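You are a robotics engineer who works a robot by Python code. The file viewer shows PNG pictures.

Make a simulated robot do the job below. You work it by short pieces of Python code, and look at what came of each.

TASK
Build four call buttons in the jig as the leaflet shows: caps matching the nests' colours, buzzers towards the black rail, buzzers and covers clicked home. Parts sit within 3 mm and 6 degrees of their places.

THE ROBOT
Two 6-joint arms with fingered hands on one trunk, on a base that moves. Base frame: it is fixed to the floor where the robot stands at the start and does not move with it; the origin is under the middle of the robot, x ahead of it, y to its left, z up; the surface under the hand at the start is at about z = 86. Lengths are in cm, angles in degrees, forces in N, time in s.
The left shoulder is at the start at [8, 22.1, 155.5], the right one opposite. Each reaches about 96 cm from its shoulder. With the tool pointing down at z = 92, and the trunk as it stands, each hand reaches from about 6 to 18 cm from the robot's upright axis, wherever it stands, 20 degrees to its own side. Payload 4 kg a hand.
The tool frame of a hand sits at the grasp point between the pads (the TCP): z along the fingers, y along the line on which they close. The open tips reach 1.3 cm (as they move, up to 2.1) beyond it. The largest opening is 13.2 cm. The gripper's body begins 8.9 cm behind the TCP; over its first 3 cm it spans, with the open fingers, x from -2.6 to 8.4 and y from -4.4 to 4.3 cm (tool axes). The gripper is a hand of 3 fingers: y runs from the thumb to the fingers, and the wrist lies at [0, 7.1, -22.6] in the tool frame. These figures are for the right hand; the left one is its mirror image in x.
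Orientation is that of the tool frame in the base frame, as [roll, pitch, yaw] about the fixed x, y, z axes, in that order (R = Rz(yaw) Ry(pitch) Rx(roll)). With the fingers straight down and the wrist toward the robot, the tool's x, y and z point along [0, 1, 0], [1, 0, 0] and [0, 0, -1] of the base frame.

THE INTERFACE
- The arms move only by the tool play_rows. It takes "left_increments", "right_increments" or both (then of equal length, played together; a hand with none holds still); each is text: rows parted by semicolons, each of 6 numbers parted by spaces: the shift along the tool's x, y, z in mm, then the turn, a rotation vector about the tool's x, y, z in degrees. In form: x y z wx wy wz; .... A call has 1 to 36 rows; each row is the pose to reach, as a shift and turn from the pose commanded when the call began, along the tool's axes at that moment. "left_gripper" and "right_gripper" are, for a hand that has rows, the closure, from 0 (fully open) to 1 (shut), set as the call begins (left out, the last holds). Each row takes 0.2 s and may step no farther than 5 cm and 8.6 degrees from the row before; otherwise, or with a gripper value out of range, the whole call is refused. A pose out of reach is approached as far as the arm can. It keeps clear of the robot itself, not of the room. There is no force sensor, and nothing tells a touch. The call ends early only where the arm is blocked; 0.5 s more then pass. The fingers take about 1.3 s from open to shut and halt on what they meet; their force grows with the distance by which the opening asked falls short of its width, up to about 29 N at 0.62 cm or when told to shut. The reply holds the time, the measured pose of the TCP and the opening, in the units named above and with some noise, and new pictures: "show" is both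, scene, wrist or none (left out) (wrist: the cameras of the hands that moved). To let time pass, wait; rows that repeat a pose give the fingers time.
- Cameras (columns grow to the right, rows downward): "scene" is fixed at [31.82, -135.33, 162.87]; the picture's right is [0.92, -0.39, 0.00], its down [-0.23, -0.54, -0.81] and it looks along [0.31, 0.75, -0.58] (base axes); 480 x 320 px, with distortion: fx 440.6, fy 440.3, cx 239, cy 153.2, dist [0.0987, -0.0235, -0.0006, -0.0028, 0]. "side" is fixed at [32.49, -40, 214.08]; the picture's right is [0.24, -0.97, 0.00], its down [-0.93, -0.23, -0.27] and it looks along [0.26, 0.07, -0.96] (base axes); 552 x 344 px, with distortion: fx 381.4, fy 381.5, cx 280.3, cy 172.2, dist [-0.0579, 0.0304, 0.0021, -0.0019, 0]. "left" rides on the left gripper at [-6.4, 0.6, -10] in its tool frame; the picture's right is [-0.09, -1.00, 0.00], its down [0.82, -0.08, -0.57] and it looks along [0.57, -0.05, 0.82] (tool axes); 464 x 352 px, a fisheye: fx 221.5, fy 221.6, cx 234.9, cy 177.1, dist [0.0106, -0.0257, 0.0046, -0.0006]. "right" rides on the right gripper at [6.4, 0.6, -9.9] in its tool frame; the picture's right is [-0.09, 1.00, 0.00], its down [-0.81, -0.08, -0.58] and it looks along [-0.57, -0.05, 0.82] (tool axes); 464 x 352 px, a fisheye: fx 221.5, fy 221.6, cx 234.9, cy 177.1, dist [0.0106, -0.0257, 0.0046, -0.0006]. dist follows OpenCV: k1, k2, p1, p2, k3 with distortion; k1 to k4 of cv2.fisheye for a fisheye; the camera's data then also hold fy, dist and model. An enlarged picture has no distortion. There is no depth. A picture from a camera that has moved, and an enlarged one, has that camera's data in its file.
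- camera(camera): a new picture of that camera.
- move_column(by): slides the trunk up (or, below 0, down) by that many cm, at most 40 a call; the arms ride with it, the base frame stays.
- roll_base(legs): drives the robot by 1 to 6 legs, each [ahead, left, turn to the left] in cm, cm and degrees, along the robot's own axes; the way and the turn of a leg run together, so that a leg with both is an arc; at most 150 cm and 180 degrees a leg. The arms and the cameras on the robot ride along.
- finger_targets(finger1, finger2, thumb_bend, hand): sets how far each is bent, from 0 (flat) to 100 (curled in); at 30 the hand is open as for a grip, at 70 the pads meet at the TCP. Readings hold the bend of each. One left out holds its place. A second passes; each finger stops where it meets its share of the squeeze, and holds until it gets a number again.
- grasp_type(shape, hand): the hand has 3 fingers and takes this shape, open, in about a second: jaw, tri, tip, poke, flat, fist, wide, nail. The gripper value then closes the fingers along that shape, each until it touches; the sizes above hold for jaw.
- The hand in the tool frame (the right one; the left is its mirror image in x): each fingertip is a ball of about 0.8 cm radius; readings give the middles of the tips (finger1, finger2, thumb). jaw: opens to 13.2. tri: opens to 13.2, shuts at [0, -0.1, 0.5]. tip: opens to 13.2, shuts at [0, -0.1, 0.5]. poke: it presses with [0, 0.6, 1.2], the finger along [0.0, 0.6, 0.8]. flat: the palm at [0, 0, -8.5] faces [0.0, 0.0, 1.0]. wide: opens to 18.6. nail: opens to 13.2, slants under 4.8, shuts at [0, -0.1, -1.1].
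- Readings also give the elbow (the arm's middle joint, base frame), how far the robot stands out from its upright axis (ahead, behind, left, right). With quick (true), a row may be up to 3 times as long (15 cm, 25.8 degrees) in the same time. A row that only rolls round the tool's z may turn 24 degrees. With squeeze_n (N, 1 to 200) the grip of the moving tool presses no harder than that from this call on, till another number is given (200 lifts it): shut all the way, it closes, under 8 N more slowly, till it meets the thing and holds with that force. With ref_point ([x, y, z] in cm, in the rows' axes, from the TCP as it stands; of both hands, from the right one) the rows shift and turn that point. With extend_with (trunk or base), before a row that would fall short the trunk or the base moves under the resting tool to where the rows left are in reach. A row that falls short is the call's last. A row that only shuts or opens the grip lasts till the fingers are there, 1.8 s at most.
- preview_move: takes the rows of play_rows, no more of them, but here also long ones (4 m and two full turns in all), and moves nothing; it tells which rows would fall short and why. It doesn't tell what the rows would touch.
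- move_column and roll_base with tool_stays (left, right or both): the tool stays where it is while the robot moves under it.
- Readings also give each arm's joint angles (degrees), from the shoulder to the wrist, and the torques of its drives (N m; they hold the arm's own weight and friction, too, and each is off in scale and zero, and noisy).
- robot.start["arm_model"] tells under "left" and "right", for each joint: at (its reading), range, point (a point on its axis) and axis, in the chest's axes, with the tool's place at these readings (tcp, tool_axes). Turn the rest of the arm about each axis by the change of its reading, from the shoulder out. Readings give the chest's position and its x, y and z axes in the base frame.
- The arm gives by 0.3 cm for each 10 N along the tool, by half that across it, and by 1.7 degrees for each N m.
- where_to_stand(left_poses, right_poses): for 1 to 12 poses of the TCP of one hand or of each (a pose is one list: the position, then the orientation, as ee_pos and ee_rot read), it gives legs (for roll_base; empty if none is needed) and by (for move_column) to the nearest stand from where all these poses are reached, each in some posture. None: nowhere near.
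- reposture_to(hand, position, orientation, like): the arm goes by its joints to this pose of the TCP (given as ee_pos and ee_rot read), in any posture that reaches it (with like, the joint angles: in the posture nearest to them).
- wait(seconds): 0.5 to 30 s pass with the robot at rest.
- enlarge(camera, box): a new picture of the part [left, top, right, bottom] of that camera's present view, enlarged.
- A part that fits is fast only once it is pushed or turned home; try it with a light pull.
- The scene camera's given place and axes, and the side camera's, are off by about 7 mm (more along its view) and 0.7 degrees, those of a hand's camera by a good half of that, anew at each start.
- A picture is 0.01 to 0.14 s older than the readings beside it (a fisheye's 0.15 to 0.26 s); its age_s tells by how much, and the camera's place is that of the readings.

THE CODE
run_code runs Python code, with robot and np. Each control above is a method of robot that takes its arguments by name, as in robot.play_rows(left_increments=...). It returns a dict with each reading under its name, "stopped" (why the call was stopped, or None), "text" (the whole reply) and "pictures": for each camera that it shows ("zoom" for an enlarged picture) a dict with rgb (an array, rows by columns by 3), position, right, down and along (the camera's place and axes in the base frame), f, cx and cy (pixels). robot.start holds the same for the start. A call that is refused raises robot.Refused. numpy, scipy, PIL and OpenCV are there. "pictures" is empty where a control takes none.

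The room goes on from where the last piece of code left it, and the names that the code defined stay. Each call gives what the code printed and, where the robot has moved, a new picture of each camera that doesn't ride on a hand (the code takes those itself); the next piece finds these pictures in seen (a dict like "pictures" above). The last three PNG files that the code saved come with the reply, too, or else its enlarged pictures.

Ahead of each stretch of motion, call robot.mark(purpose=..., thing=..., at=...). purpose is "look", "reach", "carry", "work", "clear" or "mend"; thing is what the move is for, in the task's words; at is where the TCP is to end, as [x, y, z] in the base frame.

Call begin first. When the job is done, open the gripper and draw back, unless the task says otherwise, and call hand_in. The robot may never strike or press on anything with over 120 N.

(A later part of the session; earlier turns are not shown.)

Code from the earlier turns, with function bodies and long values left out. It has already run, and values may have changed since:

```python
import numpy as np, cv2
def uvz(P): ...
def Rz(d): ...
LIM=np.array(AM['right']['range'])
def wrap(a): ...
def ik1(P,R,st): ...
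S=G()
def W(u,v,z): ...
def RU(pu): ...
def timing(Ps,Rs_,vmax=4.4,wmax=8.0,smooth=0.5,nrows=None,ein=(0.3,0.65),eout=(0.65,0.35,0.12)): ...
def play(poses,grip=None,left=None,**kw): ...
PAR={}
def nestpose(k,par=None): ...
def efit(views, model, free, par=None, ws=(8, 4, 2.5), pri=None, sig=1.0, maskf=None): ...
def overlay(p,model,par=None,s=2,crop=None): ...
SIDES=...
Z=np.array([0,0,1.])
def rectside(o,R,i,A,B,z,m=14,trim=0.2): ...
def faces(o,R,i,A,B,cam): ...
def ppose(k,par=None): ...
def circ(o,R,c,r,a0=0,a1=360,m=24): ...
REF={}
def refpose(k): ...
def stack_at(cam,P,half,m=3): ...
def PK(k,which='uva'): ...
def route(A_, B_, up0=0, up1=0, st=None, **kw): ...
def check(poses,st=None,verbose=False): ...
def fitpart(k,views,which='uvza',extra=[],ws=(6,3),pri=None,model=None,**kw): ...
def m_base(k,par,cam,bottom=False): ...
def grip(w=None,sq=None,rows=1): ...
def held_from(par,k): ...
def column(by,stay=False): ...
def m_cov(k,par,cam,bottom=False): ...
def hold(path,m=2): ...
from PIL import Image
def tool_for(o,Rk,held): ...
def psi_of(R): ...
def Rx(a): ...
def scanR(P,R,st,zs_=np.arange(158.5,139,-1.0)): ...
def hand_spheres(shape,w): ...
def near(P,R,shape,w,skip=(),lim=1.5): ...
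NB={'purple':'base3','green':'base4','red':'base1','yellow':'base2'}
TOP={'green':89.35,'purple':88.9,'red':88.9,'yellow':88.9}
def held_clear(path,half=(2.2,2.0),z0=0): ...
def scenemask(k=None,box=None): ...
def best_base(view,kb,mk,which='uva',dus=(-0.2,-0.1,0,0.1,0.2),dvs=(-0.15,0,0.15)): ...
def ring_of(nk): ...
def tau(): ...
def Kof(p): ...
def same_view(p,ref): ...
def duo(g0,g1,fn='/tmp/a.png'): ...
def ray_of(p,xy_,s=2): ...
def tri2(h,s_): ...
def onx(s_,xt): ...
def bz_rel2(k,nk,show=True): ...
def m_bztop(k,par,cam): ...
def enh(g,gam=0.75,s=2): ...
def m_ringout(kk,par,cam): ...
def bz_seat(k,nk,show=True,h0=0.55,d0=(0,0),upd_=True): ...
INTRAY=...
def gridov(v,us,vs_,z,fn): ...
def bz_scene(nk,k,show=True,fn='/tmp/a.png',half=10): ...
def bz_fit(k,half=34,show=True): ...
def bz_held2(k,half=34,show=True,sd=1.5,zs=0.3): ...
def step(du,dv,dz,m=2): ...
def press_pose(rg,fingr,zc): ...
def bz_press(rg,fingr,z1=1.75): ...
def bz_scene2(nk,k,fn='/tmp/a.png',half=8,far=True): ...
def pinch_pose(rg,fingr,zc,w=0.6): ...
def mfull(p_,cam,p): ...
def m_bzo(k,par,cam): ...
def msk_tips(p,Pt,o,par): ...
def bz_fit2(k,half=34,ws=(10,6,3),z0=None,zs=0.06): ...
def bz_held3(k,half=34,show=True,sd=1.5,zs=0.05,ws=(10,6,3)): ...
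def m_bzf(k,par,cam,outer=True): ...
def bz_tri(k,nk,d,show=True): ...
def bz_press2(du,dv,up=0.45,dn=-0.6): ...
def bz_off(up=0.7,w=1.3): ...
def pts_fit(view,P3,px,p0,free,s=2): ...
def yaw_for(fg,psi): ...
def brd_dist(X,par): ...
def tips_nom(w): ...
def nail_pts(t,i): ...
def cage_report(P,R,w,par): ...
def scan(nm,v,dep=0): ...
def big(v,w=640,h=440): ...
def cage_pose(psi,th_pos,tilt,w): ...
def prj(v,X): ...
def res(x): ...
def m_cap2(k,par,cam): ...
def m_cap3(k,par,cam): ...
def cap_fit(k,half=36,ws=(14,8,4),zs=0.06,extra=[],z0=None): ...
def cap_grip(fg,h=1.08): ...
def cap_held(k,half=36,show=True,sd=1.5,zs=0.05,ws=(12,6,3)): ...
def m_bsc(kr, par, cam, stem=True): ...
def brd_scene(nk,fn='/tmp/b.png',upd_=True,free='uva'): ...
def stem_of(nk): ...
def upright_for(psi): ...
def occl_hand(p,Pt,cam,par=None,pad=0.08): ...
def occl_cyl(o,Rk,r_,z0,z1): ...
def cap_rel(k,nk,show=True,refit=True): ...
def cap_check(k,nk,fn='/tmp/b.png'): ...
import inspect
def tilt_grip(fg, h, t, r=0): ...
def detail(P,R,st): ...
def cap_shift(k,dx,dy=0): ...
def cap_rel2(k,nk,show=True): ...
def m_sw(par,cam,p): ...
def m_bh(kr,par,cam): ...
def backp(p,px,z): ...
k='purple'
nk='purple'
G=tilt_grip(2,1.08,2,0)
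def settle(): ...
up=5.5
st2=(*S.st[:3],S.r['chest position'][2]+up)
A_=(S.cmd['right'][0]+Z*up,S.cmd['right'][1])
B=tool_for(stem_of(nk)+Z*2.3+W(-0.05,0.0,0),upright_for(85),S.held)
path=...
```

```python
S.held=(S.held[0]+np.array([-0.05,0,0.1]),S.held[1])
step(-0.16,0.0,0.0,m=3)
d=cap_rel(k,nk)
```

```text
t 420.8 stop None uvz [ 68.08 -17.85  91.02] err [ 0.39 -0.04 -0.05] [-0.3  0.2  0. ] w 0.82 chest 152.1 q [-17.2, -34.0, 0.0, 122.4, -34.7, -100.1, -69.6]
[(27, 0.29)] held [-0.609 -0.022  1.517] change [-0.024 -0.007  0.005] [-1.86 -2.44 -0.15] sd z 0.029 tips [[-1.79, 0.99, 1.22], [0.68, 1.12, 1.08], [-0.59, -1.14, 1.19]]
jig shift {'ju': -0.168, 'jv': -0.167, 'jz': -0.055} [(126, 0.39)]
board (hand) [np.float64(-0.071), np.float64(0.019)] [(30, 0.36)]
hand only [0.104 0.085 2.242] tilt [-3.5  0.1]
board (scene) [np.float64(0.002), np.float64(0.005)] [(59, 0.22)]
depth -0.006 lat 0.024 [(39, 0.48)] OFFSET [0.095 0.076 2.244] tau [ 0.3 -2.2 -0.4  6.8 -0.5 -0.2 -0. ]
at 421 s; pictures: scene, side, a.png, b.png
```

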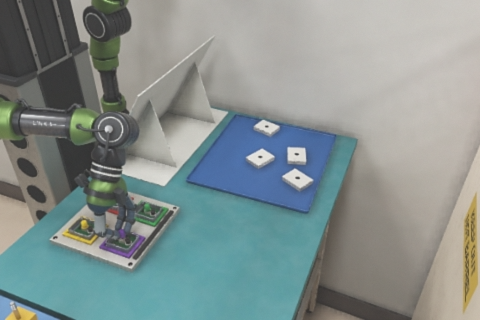

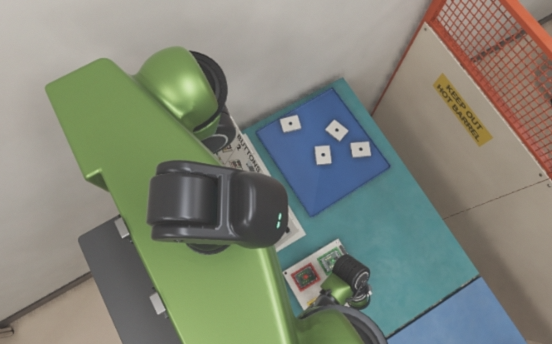

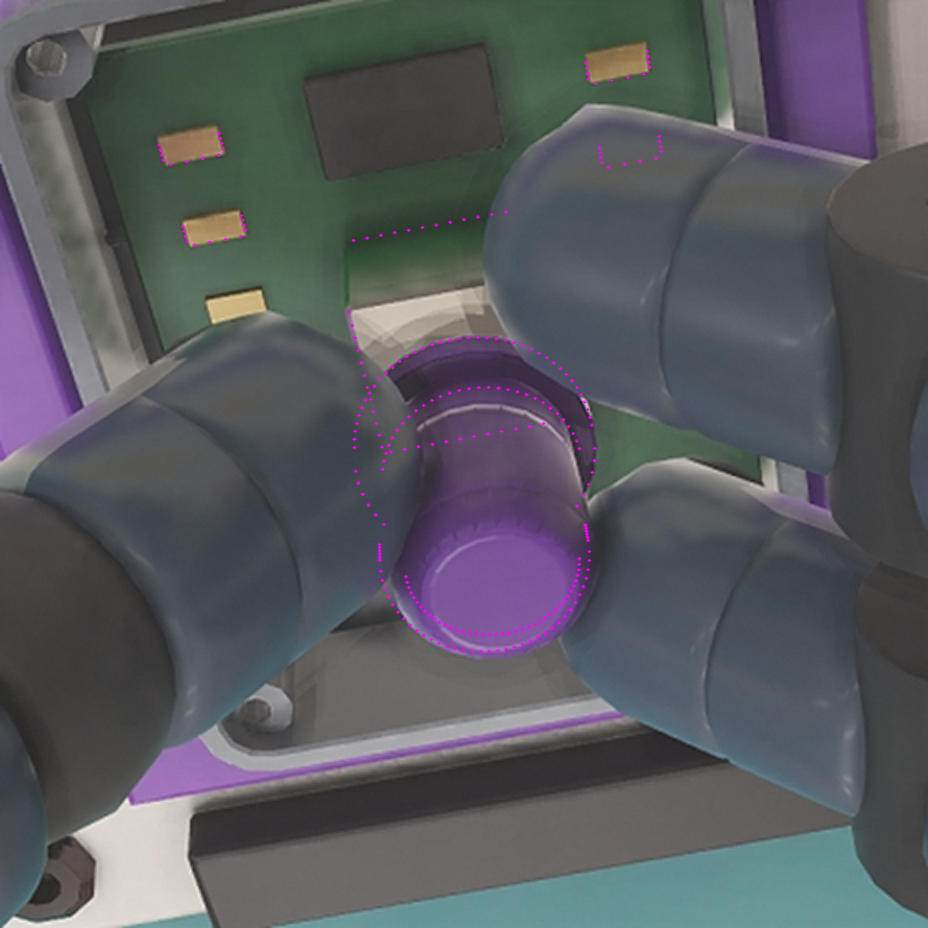

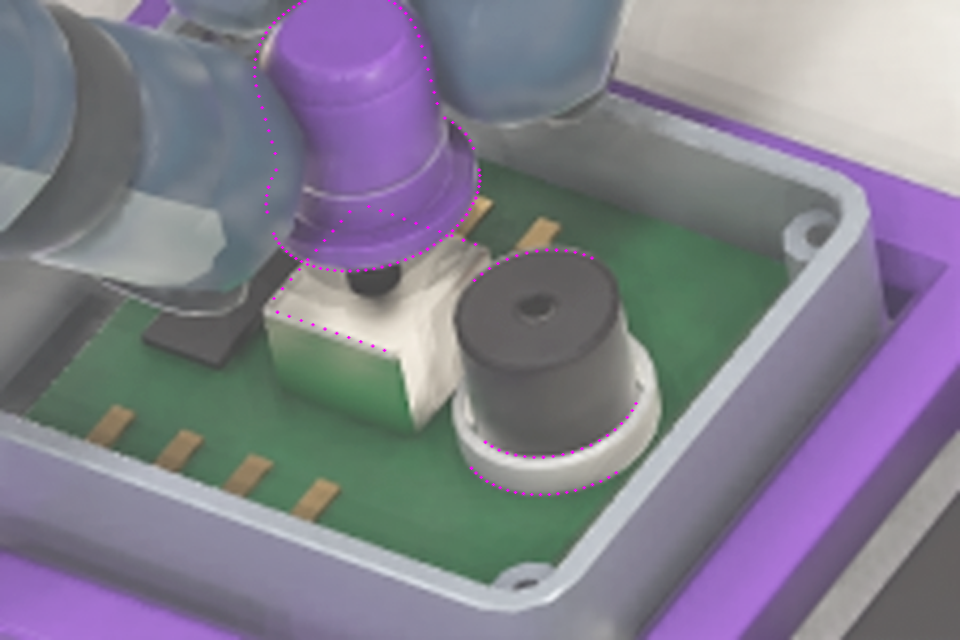

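```python
step(-0.09,-0.075,-0.1,m=3)
d=cap_rel(k,nk)
```

```text
t 421.7 stop None uvz [ 67.97 -17.93  91.08] err [ 0.38 -0.03  0.11] [-0.3  0.2  0. ] w 0.82 chest 152.1 q [-16.9, -34.2, 0.0, 122.3, -34.7, -99.8, -69.7]
[(31, 0.19)] held [-0.575 -0.01   1.496] change [ 0.034  0.011 -0.021] [1.26 3.73 0.22] sd z 0.028 tips [[-1.83, 0.96, 1.09], [0.64, 1.09, 1.13], [-0.63, -1.18, 1.11]]
jig shift {'ju': -0.141, 'jv': -0.106, 'jz': -0.052} [(120, 0.37)]
board (hand) [np.float64(-0.076), np.float64(0.012)] [(23, 0.36)]
hand only [-0.04  -0.033  2.16 ] tilt [0.3 1.1]
board (scene) [np.float64(0.004), np.float64(0.006)] [(63, 0.2)]
depth 0.005 lat 0.006 [(37, 0.49)] OFFSET [-0.039 -0.036  2.154] tau [-0.1 -1.6 -0.4  6.9 -0.5 -0.2  0.1]
at 422 s; pictures: scene, side, a.png, b.png
```

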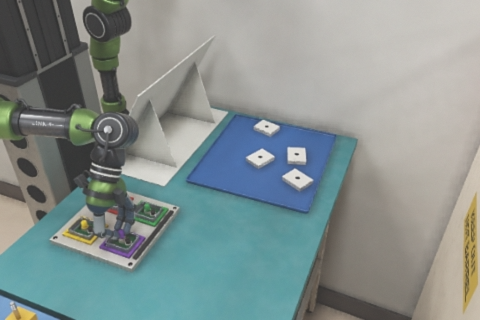

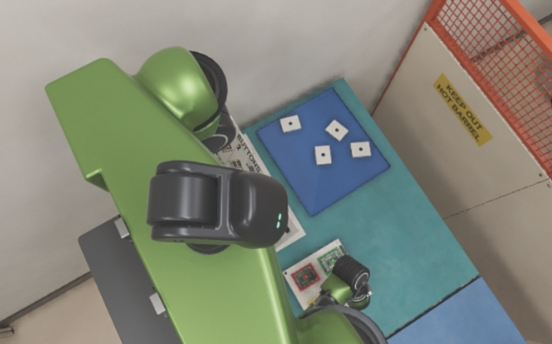

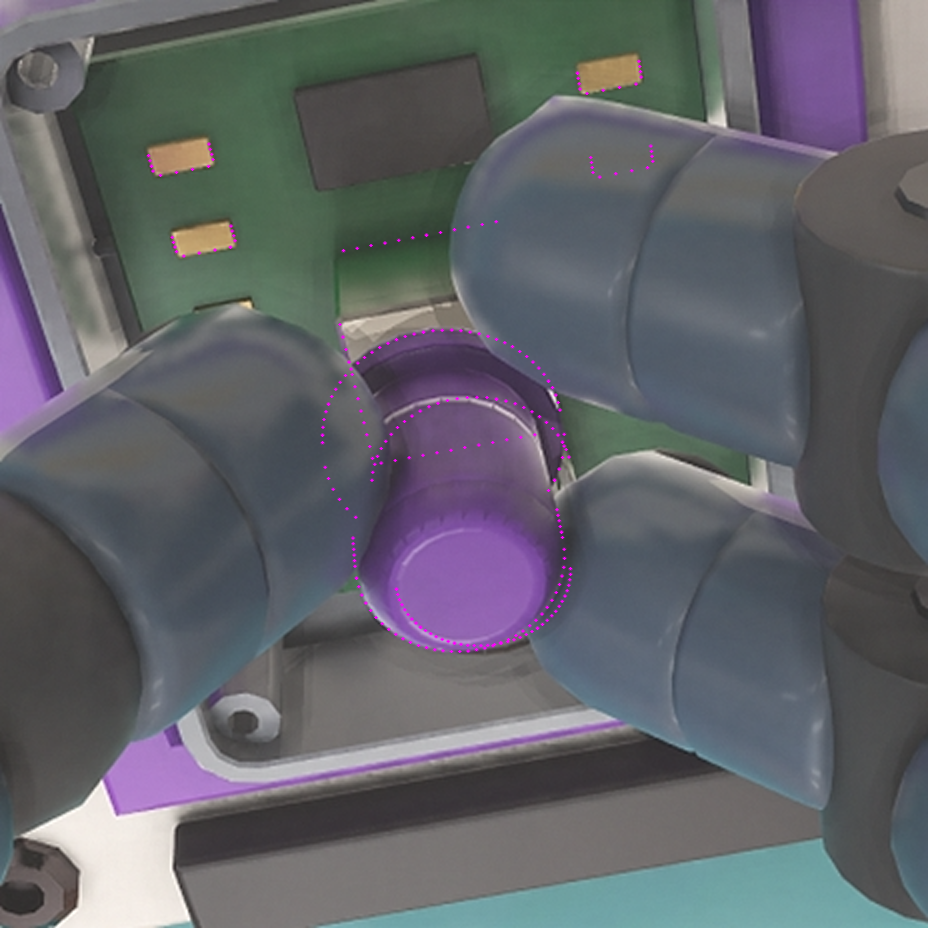

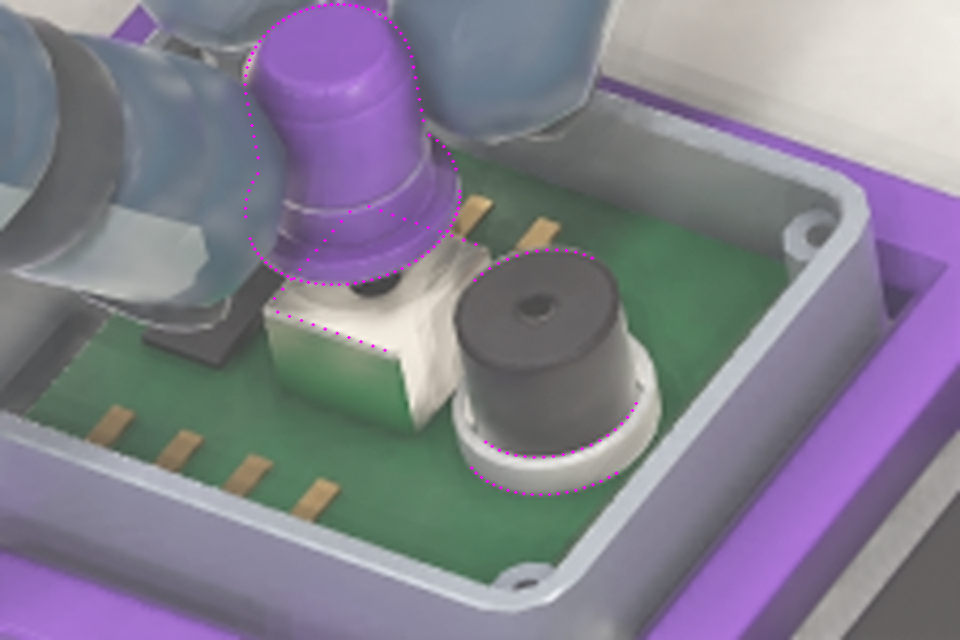

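```python
column(-0.72)
d=cap_rel(k,nk)
```

```text
t 422.5 stop None uvz [ 67.9  -18.    90.31] err [ 0.28 -0.02  0.06] [-0.3  0.2  0. ] w 0.82 chest 151.45 q [-17.0, -34.3, 0.0, 122.3, -34.7, -99.7, -69.6]
[(30, 0.14)] held [-0.543 -0.023  1.487] change [ 0.032 -0.012 -0.009] [0.8  1.33 0.06] sd z 0.028 tips [[-1.83, 0.95, 1.06], [0.65, 1.08, 1.15], [-0.62, -1.18, 1.07]]
jig shift {'ju': -0.121, 'jv': -0.16, 'jz': -0.13} [(115, 0.43)]
board (hand) [np.float64(-0.064), np.float64(0.018)] [(35, 0.49)]
hand only [-0.104  0.006  1.525] tilt [1.6 1.8]
board (scene) [np.float64(-0.023), np.float64(0.002)] [(47, 0.12)]
depth 0.064 lat 0.041 [(41, 0.66)] OFFSET [-0.08  -0.015  1.466] tau [ 0.1 -2.2 -0.6  6.4 -0.6 -0.   0.1]
at 423 s; pictures: scene, side, a.png, b.png
```

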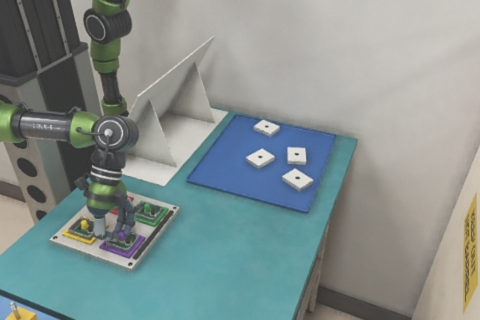

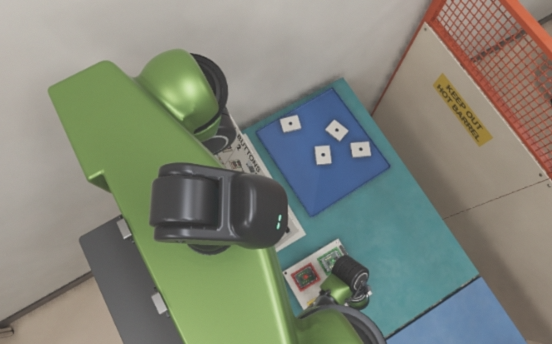

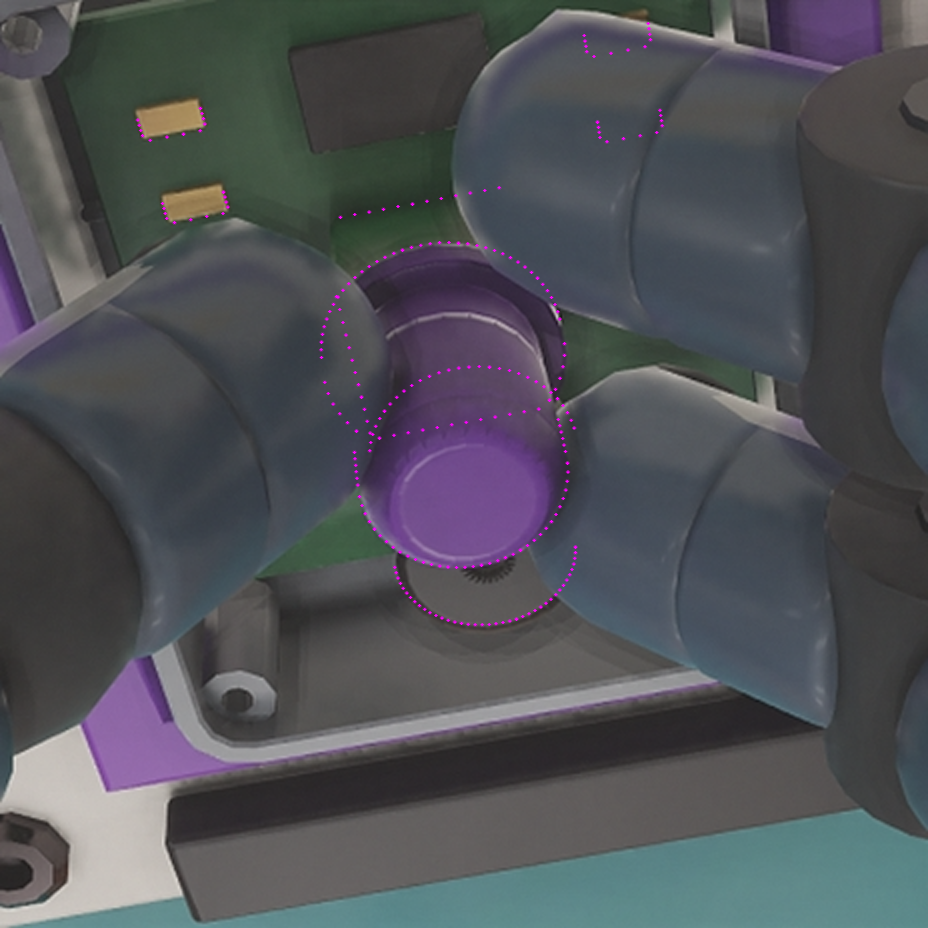

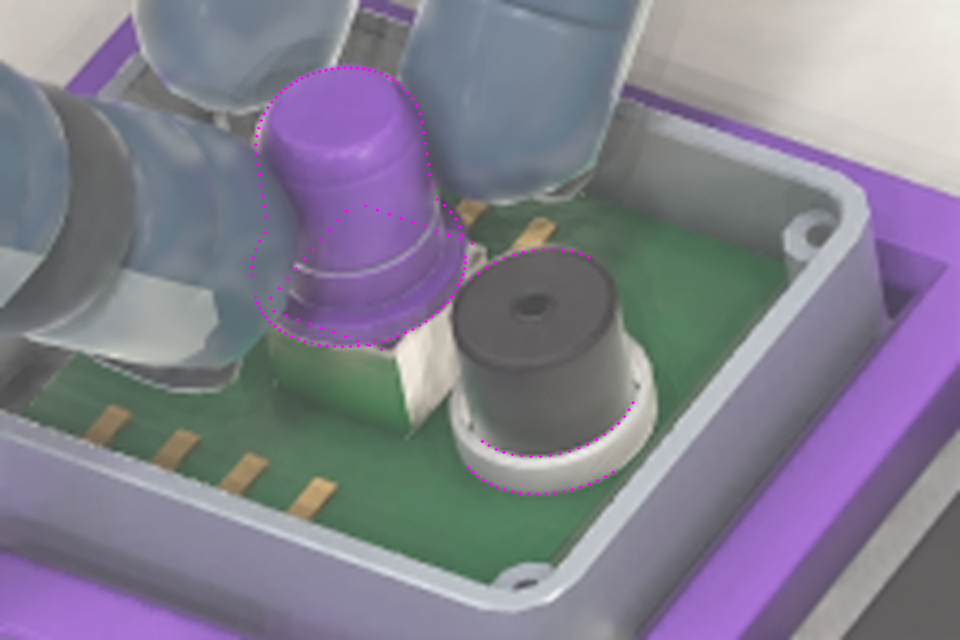

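```python
robot.mark(purpose='clear',thing='purple cap',at=[float(x) for x in S.cmd['right'][0]+Z*2])
grip(w=1.4,rows=2);TOP['purple']=90.5
cap_check('purple','purple')
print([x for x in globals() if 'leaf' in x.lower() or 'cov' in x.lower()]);import os,glob;print(sorted(glob.glob('/tmp/*.png')))
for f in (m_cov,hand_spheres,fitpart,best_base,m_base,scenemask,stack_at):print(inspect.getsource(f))
```

```text
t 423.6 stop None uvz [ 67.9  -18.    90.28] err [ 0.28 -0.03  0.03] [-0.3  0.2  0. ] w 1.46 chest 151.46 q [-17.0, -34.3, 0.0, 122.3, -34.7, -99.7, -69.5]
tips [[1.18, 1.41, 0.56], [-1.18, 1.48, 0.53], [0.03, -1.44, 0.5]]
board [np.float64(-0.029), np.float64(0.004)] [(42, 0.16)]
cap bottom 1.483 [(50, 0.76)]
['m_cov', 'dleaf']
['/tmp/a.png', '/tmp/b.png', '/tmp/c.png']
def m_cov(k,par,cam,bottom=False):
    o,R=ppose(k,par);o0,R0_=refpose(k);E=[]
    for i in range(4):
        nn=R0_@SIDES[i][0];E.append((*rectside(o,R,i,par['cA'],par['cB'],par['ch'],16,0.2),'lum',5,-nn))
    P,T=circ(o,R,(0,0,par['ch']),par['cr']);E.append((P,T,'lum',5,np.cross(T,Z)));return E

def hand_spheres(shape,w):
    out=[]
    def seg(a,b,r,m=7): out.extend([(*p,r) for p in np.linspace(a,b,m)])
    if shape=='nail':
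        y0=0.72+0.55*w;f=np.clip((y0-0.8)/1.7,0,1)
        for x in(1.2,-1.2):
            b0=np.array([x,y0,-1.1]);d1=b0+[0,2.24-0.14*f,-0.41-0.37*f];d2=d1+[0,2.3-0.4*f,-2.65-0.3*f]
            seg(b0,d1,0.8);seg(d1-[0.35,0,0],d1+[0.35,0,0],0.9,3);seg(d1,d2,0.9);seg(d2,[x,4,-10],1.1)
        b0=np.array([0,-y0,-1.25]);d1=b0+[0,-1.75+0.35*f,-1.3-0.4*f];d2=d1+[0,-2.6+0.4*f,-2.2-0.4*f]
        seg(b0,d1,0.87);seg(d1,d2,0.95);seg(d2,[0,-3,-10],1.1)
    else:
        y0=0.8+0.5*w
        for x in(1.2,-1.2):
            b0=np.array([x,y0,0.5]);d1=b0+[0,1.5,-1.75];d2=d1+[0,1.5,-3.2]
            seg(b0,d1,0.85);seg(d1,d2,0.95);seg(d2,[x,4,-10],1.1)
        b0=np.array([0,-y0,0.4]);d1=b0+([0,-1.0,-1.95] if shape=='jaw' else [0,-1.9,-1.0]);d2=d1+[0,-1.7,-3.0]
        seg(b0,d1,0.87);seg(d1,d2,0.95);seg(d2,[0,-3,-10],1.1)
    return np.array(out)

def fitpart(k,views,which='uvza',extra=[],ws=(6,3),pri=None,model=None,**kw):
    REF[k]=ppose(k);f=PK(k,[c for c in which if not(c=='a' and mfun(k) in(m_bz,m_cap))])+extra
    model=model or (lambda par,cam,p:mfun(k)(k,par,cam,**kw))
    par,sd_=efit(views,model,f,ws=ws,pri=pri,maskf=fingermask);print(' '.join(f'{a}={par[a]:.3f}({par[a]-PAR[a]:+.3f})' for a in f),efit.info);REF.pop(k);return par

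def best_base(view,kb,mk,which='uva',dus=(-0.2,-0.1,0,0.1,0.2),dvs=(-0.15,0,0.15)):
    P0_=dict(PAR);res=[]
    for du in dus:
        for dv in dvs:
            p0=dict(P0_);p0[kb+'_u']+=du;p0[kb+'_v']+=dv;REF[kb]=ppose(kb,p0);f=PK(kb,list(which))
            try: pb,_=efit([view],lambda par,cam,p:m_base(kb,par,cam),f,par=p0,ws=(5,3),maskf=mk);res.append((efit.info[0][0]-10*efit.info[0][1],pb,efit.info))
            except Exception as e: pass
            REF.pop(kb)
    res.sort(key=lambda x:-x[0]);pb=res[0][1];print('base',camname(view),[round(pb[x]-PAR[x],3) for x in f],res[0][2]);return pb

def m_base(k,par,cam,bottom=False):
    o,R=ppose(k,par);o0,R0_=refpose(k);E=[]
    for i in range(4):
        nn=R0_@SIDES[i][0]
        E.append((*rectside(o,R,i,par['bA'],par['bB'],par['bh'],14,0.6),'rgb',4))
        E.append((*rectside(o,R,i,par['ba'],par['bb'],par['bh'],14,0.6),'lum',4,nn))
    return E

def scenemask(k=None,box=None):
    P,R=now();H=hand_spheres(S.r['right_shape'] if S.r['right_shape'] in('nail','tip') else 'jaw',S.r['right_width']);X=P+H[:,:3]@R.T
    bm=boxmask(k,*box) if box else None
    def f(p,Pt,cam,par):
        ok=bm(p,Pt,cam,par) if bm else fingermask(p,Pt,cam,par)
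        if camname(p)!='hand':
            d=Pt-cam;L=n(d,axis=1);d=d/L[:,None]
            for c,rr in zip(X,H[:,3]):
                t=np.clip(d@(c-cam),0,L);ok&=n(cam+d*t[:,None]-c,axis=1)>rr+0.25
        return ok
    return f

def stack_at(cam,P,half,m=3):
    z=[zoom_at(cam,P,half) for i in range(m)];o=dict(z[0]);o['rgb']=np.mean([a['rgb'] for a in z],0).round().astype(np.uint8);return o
at 424 s; pictures: scene, side, b.png
```

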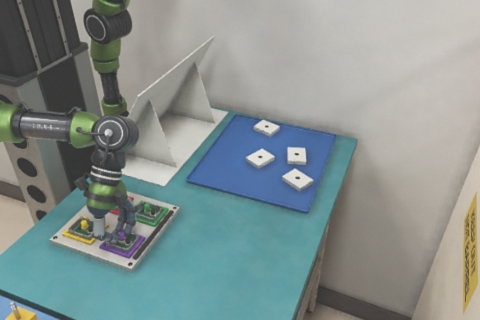

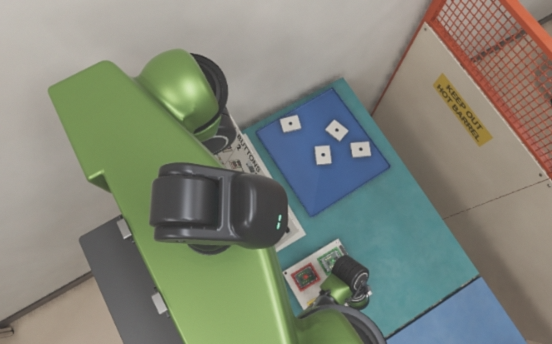

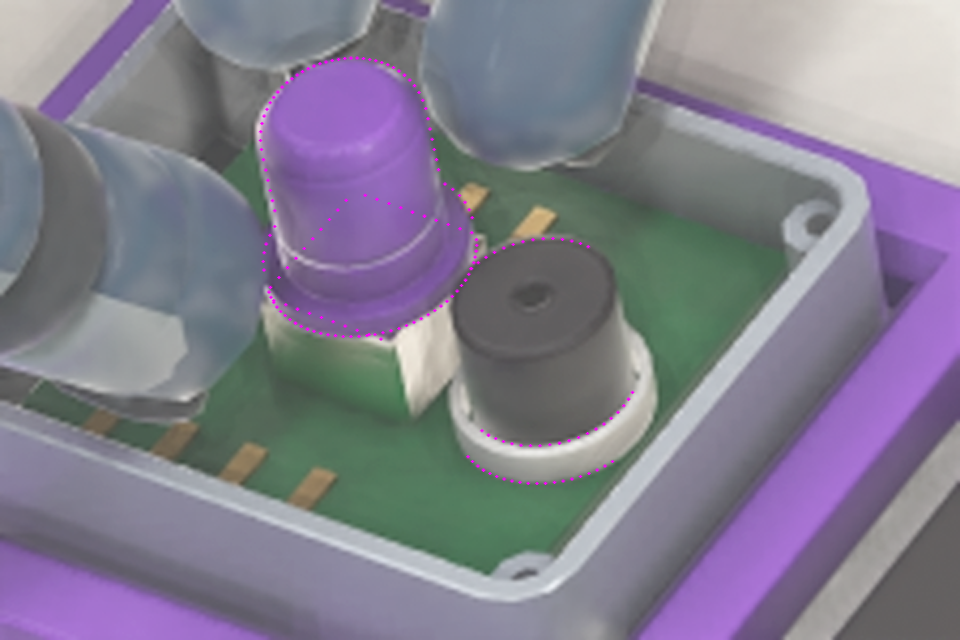

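```python
ims=[];ims2=[]
for kk in ('cov1','cov2','cov3','cov4'):
    vs=stack_at('scene',ppose(kk)[0]+Z*0.7,20,m=6);vt=stack_at('side',ppose(kk)[0]+Z*0.7,16,m=6)
    ims.append(np.array(Image.fromarray(vs['rgb']).resize((600,400),Image.LANCZOS)));ims2.append(np.array(Image.fromarray(vt['rgb']).resize((600,374),Image.LANCZOS)))
    print(kk,{x:round(float(PAR[kk+'_'+x]),2) for x in ('u','v','z','a')})
Image.fromarray(np.vstack([np.hstack(ims[:2]),np.hstack(ims[2:])])).save('/tmp/a.png');Image.fromarray(np.vstack([np.hstack(ims2[:2]),np.hstack(ims2[2:])])).save('/tmp/b.png')
r=robot.camera(camera='left');Image.fromarray(r['pictures']['left']['rgb']).resize((928,704),Image.LANCZOS).save('/tmp/c.png')
```

```text
cov1 {'u': 81.43, 'v': 40.53, 'z': 86.5, 'a': -14.95}
cov2 {'u': 94.55, 'v': 29.99, 'z': 86.45, 'a': -71.48}
cov3 {'u': 85.34, 'v': 24.57, 'z': 86.5, 'a': -115.12}
cov4 {'u': 98.06, 'v': 19.61, 'z': 86.45, 'a': -25.51}
at 424 s; pictures: a.png, b.png, c.png
```

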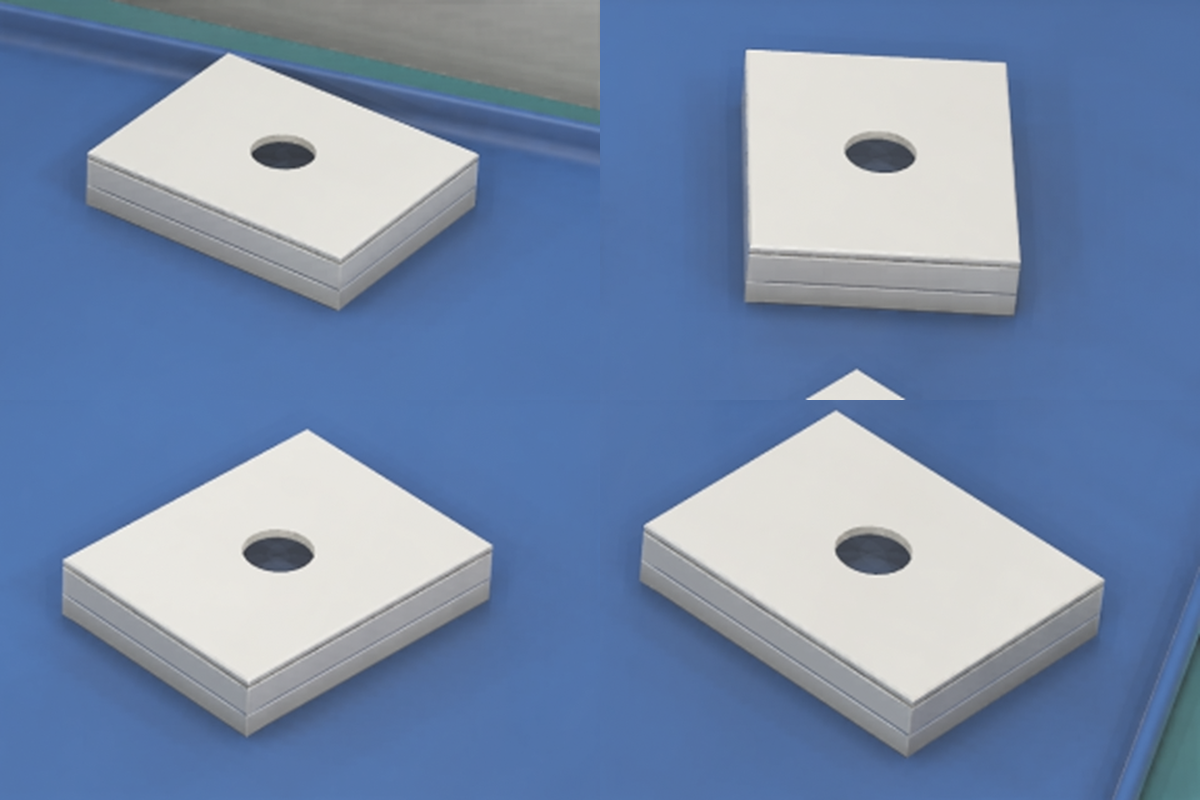

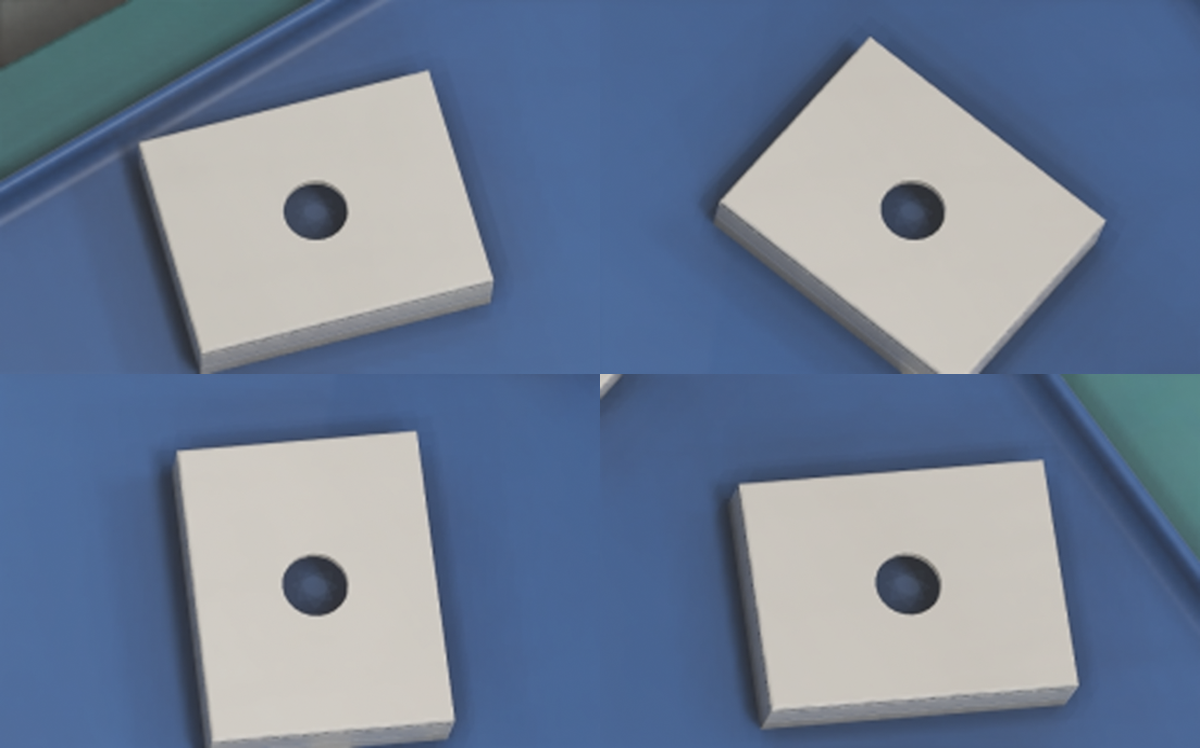

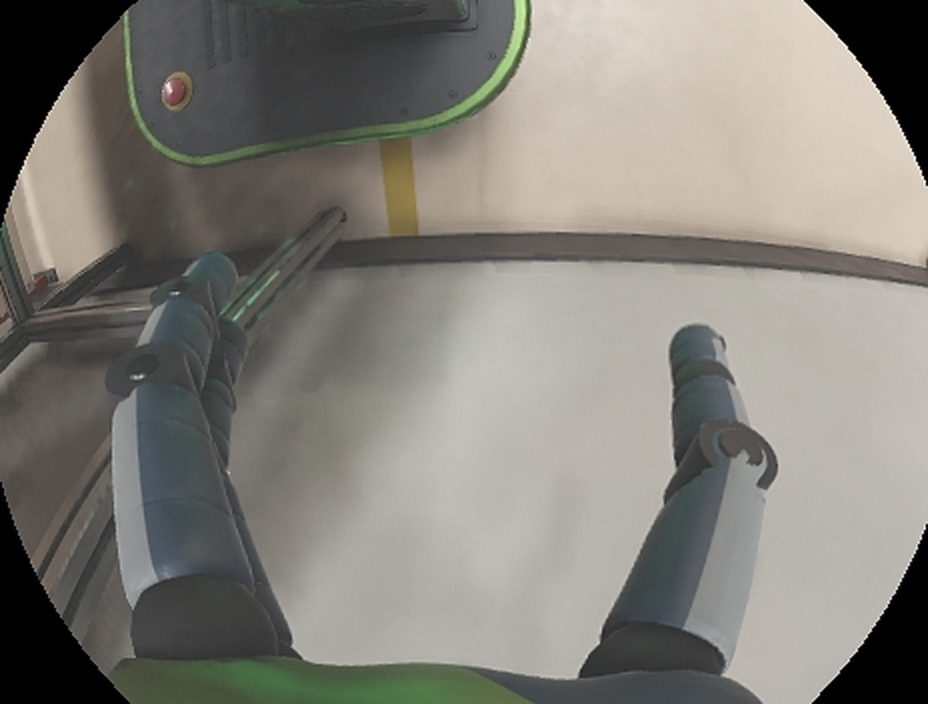

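```python
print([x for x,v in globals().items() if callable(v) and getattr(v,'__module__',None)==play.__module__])
zs=np.arange(158.5,134,-1.0);print('         ',' '.join('%4d'%z for z in zs))
for kk in ('cov1','cov2','cov3','cov4'):
    for da in (-90,90):
        psi=wrap(PAR[kk+'_a']+da);P=W(PAR[kk+'_u'],PAR[kk+'_v'],87.95)
        print(kk,'%4d'%psi,scanR(P,RU(psi),S.st,zs),near(P,RU(psi),'jaw',6.3,skip=(kk,)))
for nk_ in NB:
    for psi in (-90,90):
        c=uvz(nestpose(nk_)[0]);print(nk_[:4],'%4d'%psi,scanR(W(c[0],c[1],90.0),RU(psi),S.st,zs))
```

```text
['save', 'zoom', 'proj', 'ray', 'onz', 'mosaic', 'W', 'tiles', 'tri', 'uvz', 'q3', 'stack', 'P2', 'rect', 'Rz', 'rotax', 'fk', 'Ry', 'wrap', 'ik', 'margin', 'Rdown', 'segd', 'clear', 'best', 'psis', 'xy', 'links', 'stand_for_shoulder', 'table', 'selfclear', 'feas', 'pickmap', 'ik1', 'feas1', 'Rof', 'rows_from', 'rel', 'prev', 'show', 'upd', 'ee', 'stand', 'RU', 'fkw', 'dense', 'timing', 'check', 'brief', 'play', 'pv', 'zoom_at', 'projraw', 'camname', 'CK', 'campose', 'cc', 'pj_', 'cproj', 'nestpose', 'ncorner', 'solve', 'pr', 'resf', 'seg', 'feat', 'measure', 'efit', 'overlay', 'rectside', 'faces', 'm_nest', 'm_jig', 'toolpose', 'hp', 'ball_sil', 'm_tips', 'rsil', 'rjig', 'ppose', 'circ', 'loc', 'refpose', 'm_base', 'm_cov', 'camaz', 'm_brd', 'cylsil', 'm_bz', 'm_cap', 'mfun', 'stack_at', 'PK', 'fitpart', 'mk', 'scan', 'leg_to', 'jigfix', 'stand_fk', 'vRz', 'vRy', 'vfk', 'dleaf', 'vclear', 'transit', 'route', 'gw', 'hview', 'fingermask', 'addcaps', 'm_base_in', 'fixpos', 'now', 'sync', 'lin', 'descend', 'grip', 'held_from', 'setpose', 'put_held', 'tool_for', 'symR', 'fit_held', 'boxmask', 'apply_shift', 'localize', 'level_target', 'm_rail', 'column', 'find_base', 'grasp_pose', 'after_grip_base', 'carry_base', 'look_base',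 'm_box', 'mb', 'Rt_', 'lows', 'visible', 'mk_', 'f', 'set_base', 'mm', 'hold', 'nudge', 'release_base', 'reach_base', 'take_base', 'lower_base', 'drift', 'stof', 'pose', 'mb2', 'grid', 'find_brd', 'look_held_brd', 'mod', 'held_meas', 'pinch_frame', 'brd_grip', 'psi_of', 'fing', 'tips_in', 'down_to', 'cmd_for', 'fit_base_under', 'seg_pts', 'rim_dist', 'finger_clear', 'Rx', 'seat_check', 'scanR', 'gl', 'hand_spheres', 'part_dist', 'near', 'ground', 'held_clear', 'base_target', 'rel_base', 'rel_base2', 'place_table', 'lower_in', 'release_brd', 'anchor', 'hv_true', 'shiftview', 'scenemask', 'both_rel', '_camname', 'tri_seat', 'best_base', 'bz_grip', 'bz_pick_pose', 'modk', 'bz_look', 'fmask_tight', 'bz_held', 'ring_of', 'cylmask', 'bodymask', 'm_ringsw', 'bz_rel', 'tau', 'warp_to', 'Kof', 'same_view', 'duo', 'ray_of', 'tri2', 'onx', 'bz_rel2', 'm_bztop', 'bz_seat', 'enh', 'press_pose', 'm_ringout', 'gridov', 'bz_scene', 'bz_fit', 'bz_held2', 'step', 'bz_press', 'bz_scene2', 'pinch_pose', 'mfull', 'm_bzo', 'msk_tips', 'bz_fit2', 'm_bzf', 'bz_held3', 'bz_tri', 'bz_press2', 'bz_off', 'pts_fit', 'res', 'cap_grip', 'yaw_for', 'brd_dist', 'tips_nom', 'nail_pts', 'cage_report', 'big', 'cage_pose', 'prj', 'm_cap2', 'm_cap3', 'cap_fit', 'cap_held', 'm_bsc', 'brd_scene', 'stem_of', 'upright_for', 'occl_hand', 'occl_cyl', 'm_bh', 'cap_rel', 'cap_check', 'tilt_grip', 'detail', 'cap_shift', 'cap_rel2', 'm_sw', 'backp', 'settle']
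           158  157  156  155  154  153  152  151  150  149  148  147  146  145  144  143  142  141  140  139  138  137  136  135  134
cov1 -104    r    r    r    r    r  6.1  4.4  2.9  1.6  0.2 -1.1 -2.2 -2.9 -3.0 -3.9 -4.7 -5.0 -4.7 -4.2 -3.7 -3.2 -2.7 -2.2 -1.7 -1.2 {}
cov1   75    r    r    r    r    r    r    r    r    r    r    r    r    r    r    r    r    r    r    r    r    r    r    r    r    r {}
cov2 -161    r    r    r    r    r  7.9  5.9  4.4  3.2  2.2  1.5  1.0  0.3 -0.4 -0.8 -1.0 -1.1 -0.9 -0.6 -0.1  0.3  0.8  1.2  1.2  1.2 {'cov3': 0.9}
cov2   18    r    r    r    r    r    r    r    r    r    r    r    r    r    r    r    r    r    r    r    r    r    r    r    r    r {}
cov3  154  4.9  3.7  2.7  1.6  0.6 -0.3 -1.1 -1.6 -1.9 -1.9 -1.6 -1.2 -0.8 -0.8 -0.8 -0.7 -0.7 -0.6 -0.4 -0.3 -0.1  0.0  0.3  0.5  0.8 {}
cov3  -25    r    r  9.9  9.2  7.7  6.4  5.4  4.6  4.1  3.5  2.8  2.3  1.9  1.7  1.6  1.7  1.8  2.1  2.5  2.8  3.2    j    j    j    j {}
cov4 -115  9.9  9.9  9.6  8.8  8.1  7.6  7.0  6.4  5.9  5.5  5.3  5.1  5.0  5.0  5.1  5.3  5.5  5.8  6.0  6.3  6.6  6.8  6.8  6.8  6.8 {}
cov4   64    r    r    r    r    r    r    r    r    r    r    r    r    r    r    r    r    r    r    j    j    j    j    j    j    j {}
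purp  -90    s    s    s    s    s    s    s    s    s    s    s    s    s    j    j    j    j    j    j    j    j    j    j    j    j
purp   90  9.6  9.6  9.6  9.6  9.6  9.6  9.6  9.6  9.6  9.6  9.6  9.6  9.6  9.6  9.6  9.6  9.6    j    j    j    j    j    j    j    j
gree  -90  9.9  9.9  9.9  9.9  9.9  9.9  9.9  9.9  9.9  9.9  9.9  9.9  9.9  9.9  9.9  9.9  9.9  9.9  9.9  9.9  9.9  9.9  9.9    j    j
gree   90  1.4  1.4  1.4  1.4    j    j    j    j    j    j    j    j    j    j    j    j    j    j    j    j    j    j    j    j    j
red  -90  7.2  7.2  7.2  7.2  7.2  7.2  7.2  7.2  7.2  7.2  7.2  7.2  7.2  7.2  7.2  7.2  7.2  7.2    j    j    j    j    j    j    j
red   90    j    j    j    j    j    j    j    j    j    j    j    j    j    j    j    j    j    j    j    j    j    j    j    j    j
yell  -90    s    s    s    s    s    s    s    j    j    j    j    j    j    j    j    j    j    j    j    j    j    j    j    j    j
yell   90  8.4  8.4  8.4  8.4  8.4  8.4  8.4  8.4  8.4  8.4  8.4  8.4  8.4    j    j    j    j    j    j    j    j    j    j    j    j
at 424 s; pictures: none, as the robot has not moved
```

```python
print(LIM)
for kk,psi,z in (('cov3',155,158.4),('cov2',-161,153),('cov1',-105,153),('cov4',-115,153)):
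    P=W(PAR[kk+'_u'],PAR[kk+'_v'],87.95);print(kk,ik1(P,RU(psi),(*S.st[:3],z))[0].round(0))
```

```text
[[-107.  107.]
 [ -66.  124.]
 [   0.    0.]
 [   2.  147.]
 [-164.  164.]
 [-115.  115.]
 [-172.  172.]]
cov3 [-59.  30.   0.  36. -44. -68. -78.]
cov2 [ -51.   39.    0.   31.  -33.  -39. -127.]
cov1 [-61.  41.   0.  27.  18. -29. 154.]
cov4 [-35.  25.   0.  54.  27. -46. 137.]
at 424 s; pictures: none, as the robot has not moved
```

```python
def cov_grip(h=0.95,t=1.2,dx=0.0):
    # cover pose in the tool frame: pinch across its width, ball middles h above its foot, thumb side lowered by t
    Rp=Rx(t)@np.diag([1.,-1,-1]);c=np.array([dx,0.0,0.43]);return c-Rp@np.array([0,0,h]),Rp
G=cov_grip();print(G[0],[(G[1].T@(np.array(t)-G[0])).round(2) for t in ([1.2,3.35,.52],[0,-3.38,.34])])
G=cov_grip(t=-1.2);print(G[0],[(G[1].T@(np.array(t)-G[0])).round(2) for t in ([1.2,3.35,.52],[0,-3.38,.34])])
def cov_pose(k,G,psi,o=None,Rk=None):
    if o is None:o,Rk=ppose(k)
    c=[tool_for(o,Rk@Rz(a),G) for a in (0,180)];return min(c,key=lambda B:abs(wrap(psi_of(B[1])-psi)))
for kk in ('cov1','cov2','cov3','cov4'):
    vs=stack_at('scene',ppose(kk)[0]+Z*0.7,22,m=4);vt=stack_at('side',ppose(kk)[0]+Z*0.7,20,m=4)
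    REF[kk]=ppose(kk);p,_=efit([vs,vt],lambda par,cam,p:m_cov(kk,par,cam),PK(kk,'uvza'),ws=(14,8,4));REF.pop(kk);print(kk,[round(p[x]-PAR[x],3) for x in PK(kk,'uvza')],efit.info)
```

```text
[ 0.         -0.0198953   1.37979165] [array([ 1.2 , -3.35,  0.93]), array([0.  , 3.38, 0.97])]
[0.         0.0198953  1.37979165] [array([ 1.2 , -3.35,  0.79]), array([0.  , 3.38, 1.11])]
cov1 [np.float64(0.018), np.float64(-0.008), np.float64(-0.064), np.float64(0.114)] [(51, 1.71), (69, 0.57)]
cov2 [np.float64(0.049), np.float64(0.032), np.float64(-0.03), np.float64(0.148)] [(47, 2.2), (62, 0.51)]
cov3 [np.float64(0.012), np.float64(-0.006), np.float64(-0.072), np.float64(0.175)] [(52, 1.64), (65, 0.54)]
cov4 [np.float64(-0.001), np.float64(0.014), np.float64(-0.034), np.float64(0.215)] [(53, 2.01), (65, 0.52)]
at 424 s; pictures: 11989_zoom.png, 11991_zoom.png, 11993_zoom.png
```

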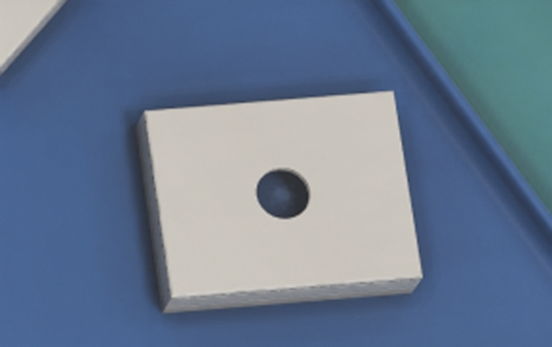

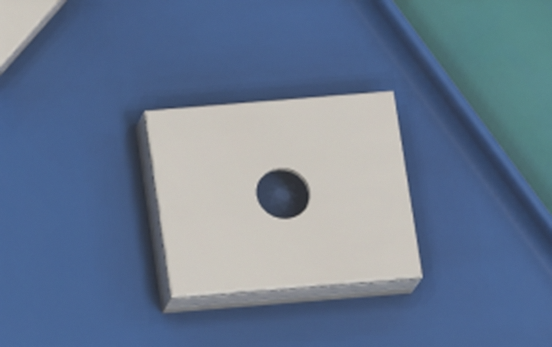

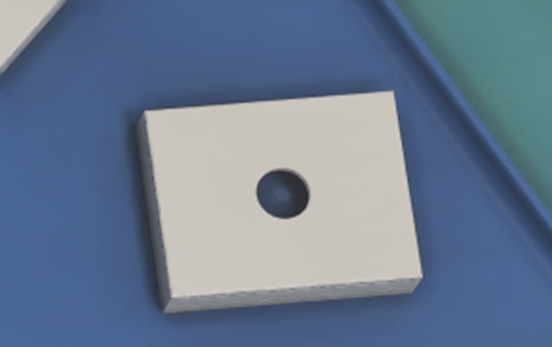

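```python
def m_cov2(k,par,cam,hole=True):
    o,R=ppose(k,par);o0,R0_=refpose(k);E=[]
    for i in range(4):
        nn=R0_@SIDES[i][0];f=faces(o0,R0_,i,3.25,2.55,cam)/(cam[2]-o0[2])
        if f>0.06:
            E.append((*rectside(o,R,i,par['cA'],par['cB'],0.0,16,0.25),'rgb',4))
        elif f<-0.03: E.append((*rectside(o,R,i,par['cA'],par['cB'],par['ch'],16,0.25),'rgb',5))
    if hole:
        e=R0_.T@(cam-o0);az=np.degrees(np.arctan2(e[1],e[0]))
        P,T=circ(o,R,(0,0,par['ch']),par['cr'],az-80,az+80,20);E.append((P,T,'rgb',5))
    return E
views=[];KK=('cov1','cov2','cov3','cov4')
for kk in KK:
    for cam,hf in (('scene',22),('side',20)):
        v=stack_at(cam,ppose(kk)[0]+Z*0.7,hf,m=6);v['k']=kk;views.append(v)
    REF[kk]=ppose(kk)
p,_=efit(views,lambda par,cam,p:m_cov2(p['k'],par,cam),sum([PK(kk,'uvza') for kk in KK],[])+['cA','cB','ch','cr'],ws=(8,5,3))
print(efit.info,{x:round(p[x],3) for x in ('cA','cB','ch','cr')});
for kk in KK:print(kk,[round(p[x],3) for x in PK(kk,'uvza')])
Image.fromarray(overlay(views[4],lambda par,cam,p:m_cov2('cov3',par,cam),p,2)).save('/tmp/a.png')
for kk in KK:REF.pop(kk)
```

```text
[(71, 0.42), (52, 0.35), (44, 0.32), (63, 0.16), (78, 0.23), (56, 0.23), (61, 0.19), (41, 0.24)] {'cA': np.float64(3.172), 'cB': np.float64(2.456), 'ch': np.float64(1.452), 'cr': np.float64(0.746)}
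cov1 [np.float64(81.514), np.float64(40.566), np.float64(86.337), np.float64(-14.957)]
cov2 [np.float64(94.628), np.float64(30.102), np.float64(86.259), np.float64(-71.368)]
cov3 [np.float64(85.43), np.float64(24.562), np.float64(86.329), np.float64(-115.121)]
cov4 [np.float64(98.114), np.float64(19.646), np.float64(86.307), np.float64(-25.23)]
at 424 s; pictures: a.png
```

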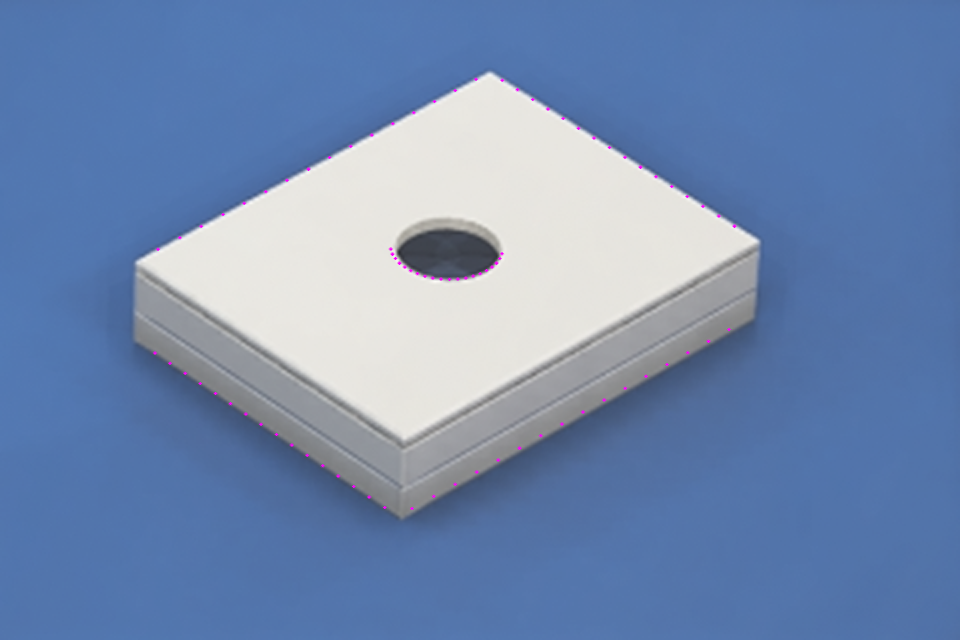

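```python
def m_cov2(k,par,cam,hole=True,top=False):
    o,R=ppose(k,par);o0,R0_=refpose(k);E=[];F=[]
    for i in range(4):
        nn=R0_@SIDES[i][0];f=faces(o0,R0_,i,3.25,2.55,cam)/(cam[2]-o0[2]);F.append((SIDES[i][0],f))
        if f>0.06:
            E.append((*rectside(o,R,i,par['cA'],par['cB'],0.0,16,0.25),'rgb',4))
            if top:E.append((*rectside(o,R,i,par['cA'],par['cB'],par['ch2'],16,0.25),'lum',4,-Z*1.0))
        elif f<-0.03: E.append((*rectside(o,R,i,par['cA']-par['cc'],par['cB']-par['cc'],par['ch'],16,0.25),'rgb',5))
    for sx in (1,-1):
        for sy in (1,-1):
            fx=[f for s,f in F if s[0]==sx][0];fy=[f for s,f in F if s[1]==sy][0]
            if fx*fy<0 and min(abs(fx),abs(fy))>0.05:
                P=o+np.array([[sx*par['cA'],sy*par['cB'],z] for z in np.linspace(0.2,0.95,6)])@R.T;E.append((P,np.tile(R[:,2],(6,1)),'rgb',5))
    if hole:
        e=R0_.T@(cam-o0);az=np.degrees(np.arctan2(e[1],e[0]))
        P,T=circ(o,R,(0,0,par['ch']),par['cr'],az-95,az+95,24);E.append((P,T,'lum',5,np.cross(T,Z)))
    return E
PAR.update(cc=0.03,ch2=1.12)
for kk in KK:REF[kk]=ppose(kk)
p,_=efit(views,lambda par,cam,p:m_cov2(p['k'],par,cam),sum([PK(kk,'uvza') for kk in KK],[])+['cA','cB','ch','cr'],ws=(8,5,3))
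print(efit.info,{x:round(p[x],3) for x in ('cA','cB','ch','cr','cc')});
for kk in KK:print(kk,[round(p[x],3) for x in PK(kk,'uvza')])
vv=stack_at('scene',ppose('cov3')[0]+Z*0.7,17,m=12)
Image.fromarray(overlay(vv,lambda par,cam,p:m_cov2('cov3',par,cam,top=True),p,2.5)).save('/tmp/a.png')
for kk in KK:REF.pop(kk)
```

```text
[(77, 0.17), (30, 0.94), (37, 0.15), (83, 0.13), (86, 0.13), (28, 0.72), (89, 0.1), (29, 0.82)] {'cA': np.float64(3.265), 'cB': np.float64(2.559), 'ch': np.float64(1.321), 'cr': np.float64(0.68), 'cc': 0.03}
cov1 [np.float64(81.519), np.float64(40.633), np.float64(86.376), np.float64(-14.896)]
cov2 [np.float64(94.573), np.float64(30.014), np.float64(86.389), np.float64(-71.332)]
cov3 [np.float64(85.425), np.float64(24.642), np.float64(86.349), np.float64(-115.031)]
cov4 [np.float64(98.145), np.float64(19.661), np.float64(86.382), np.float64(-25.316)]
at 424 s; pictures: a.png
```

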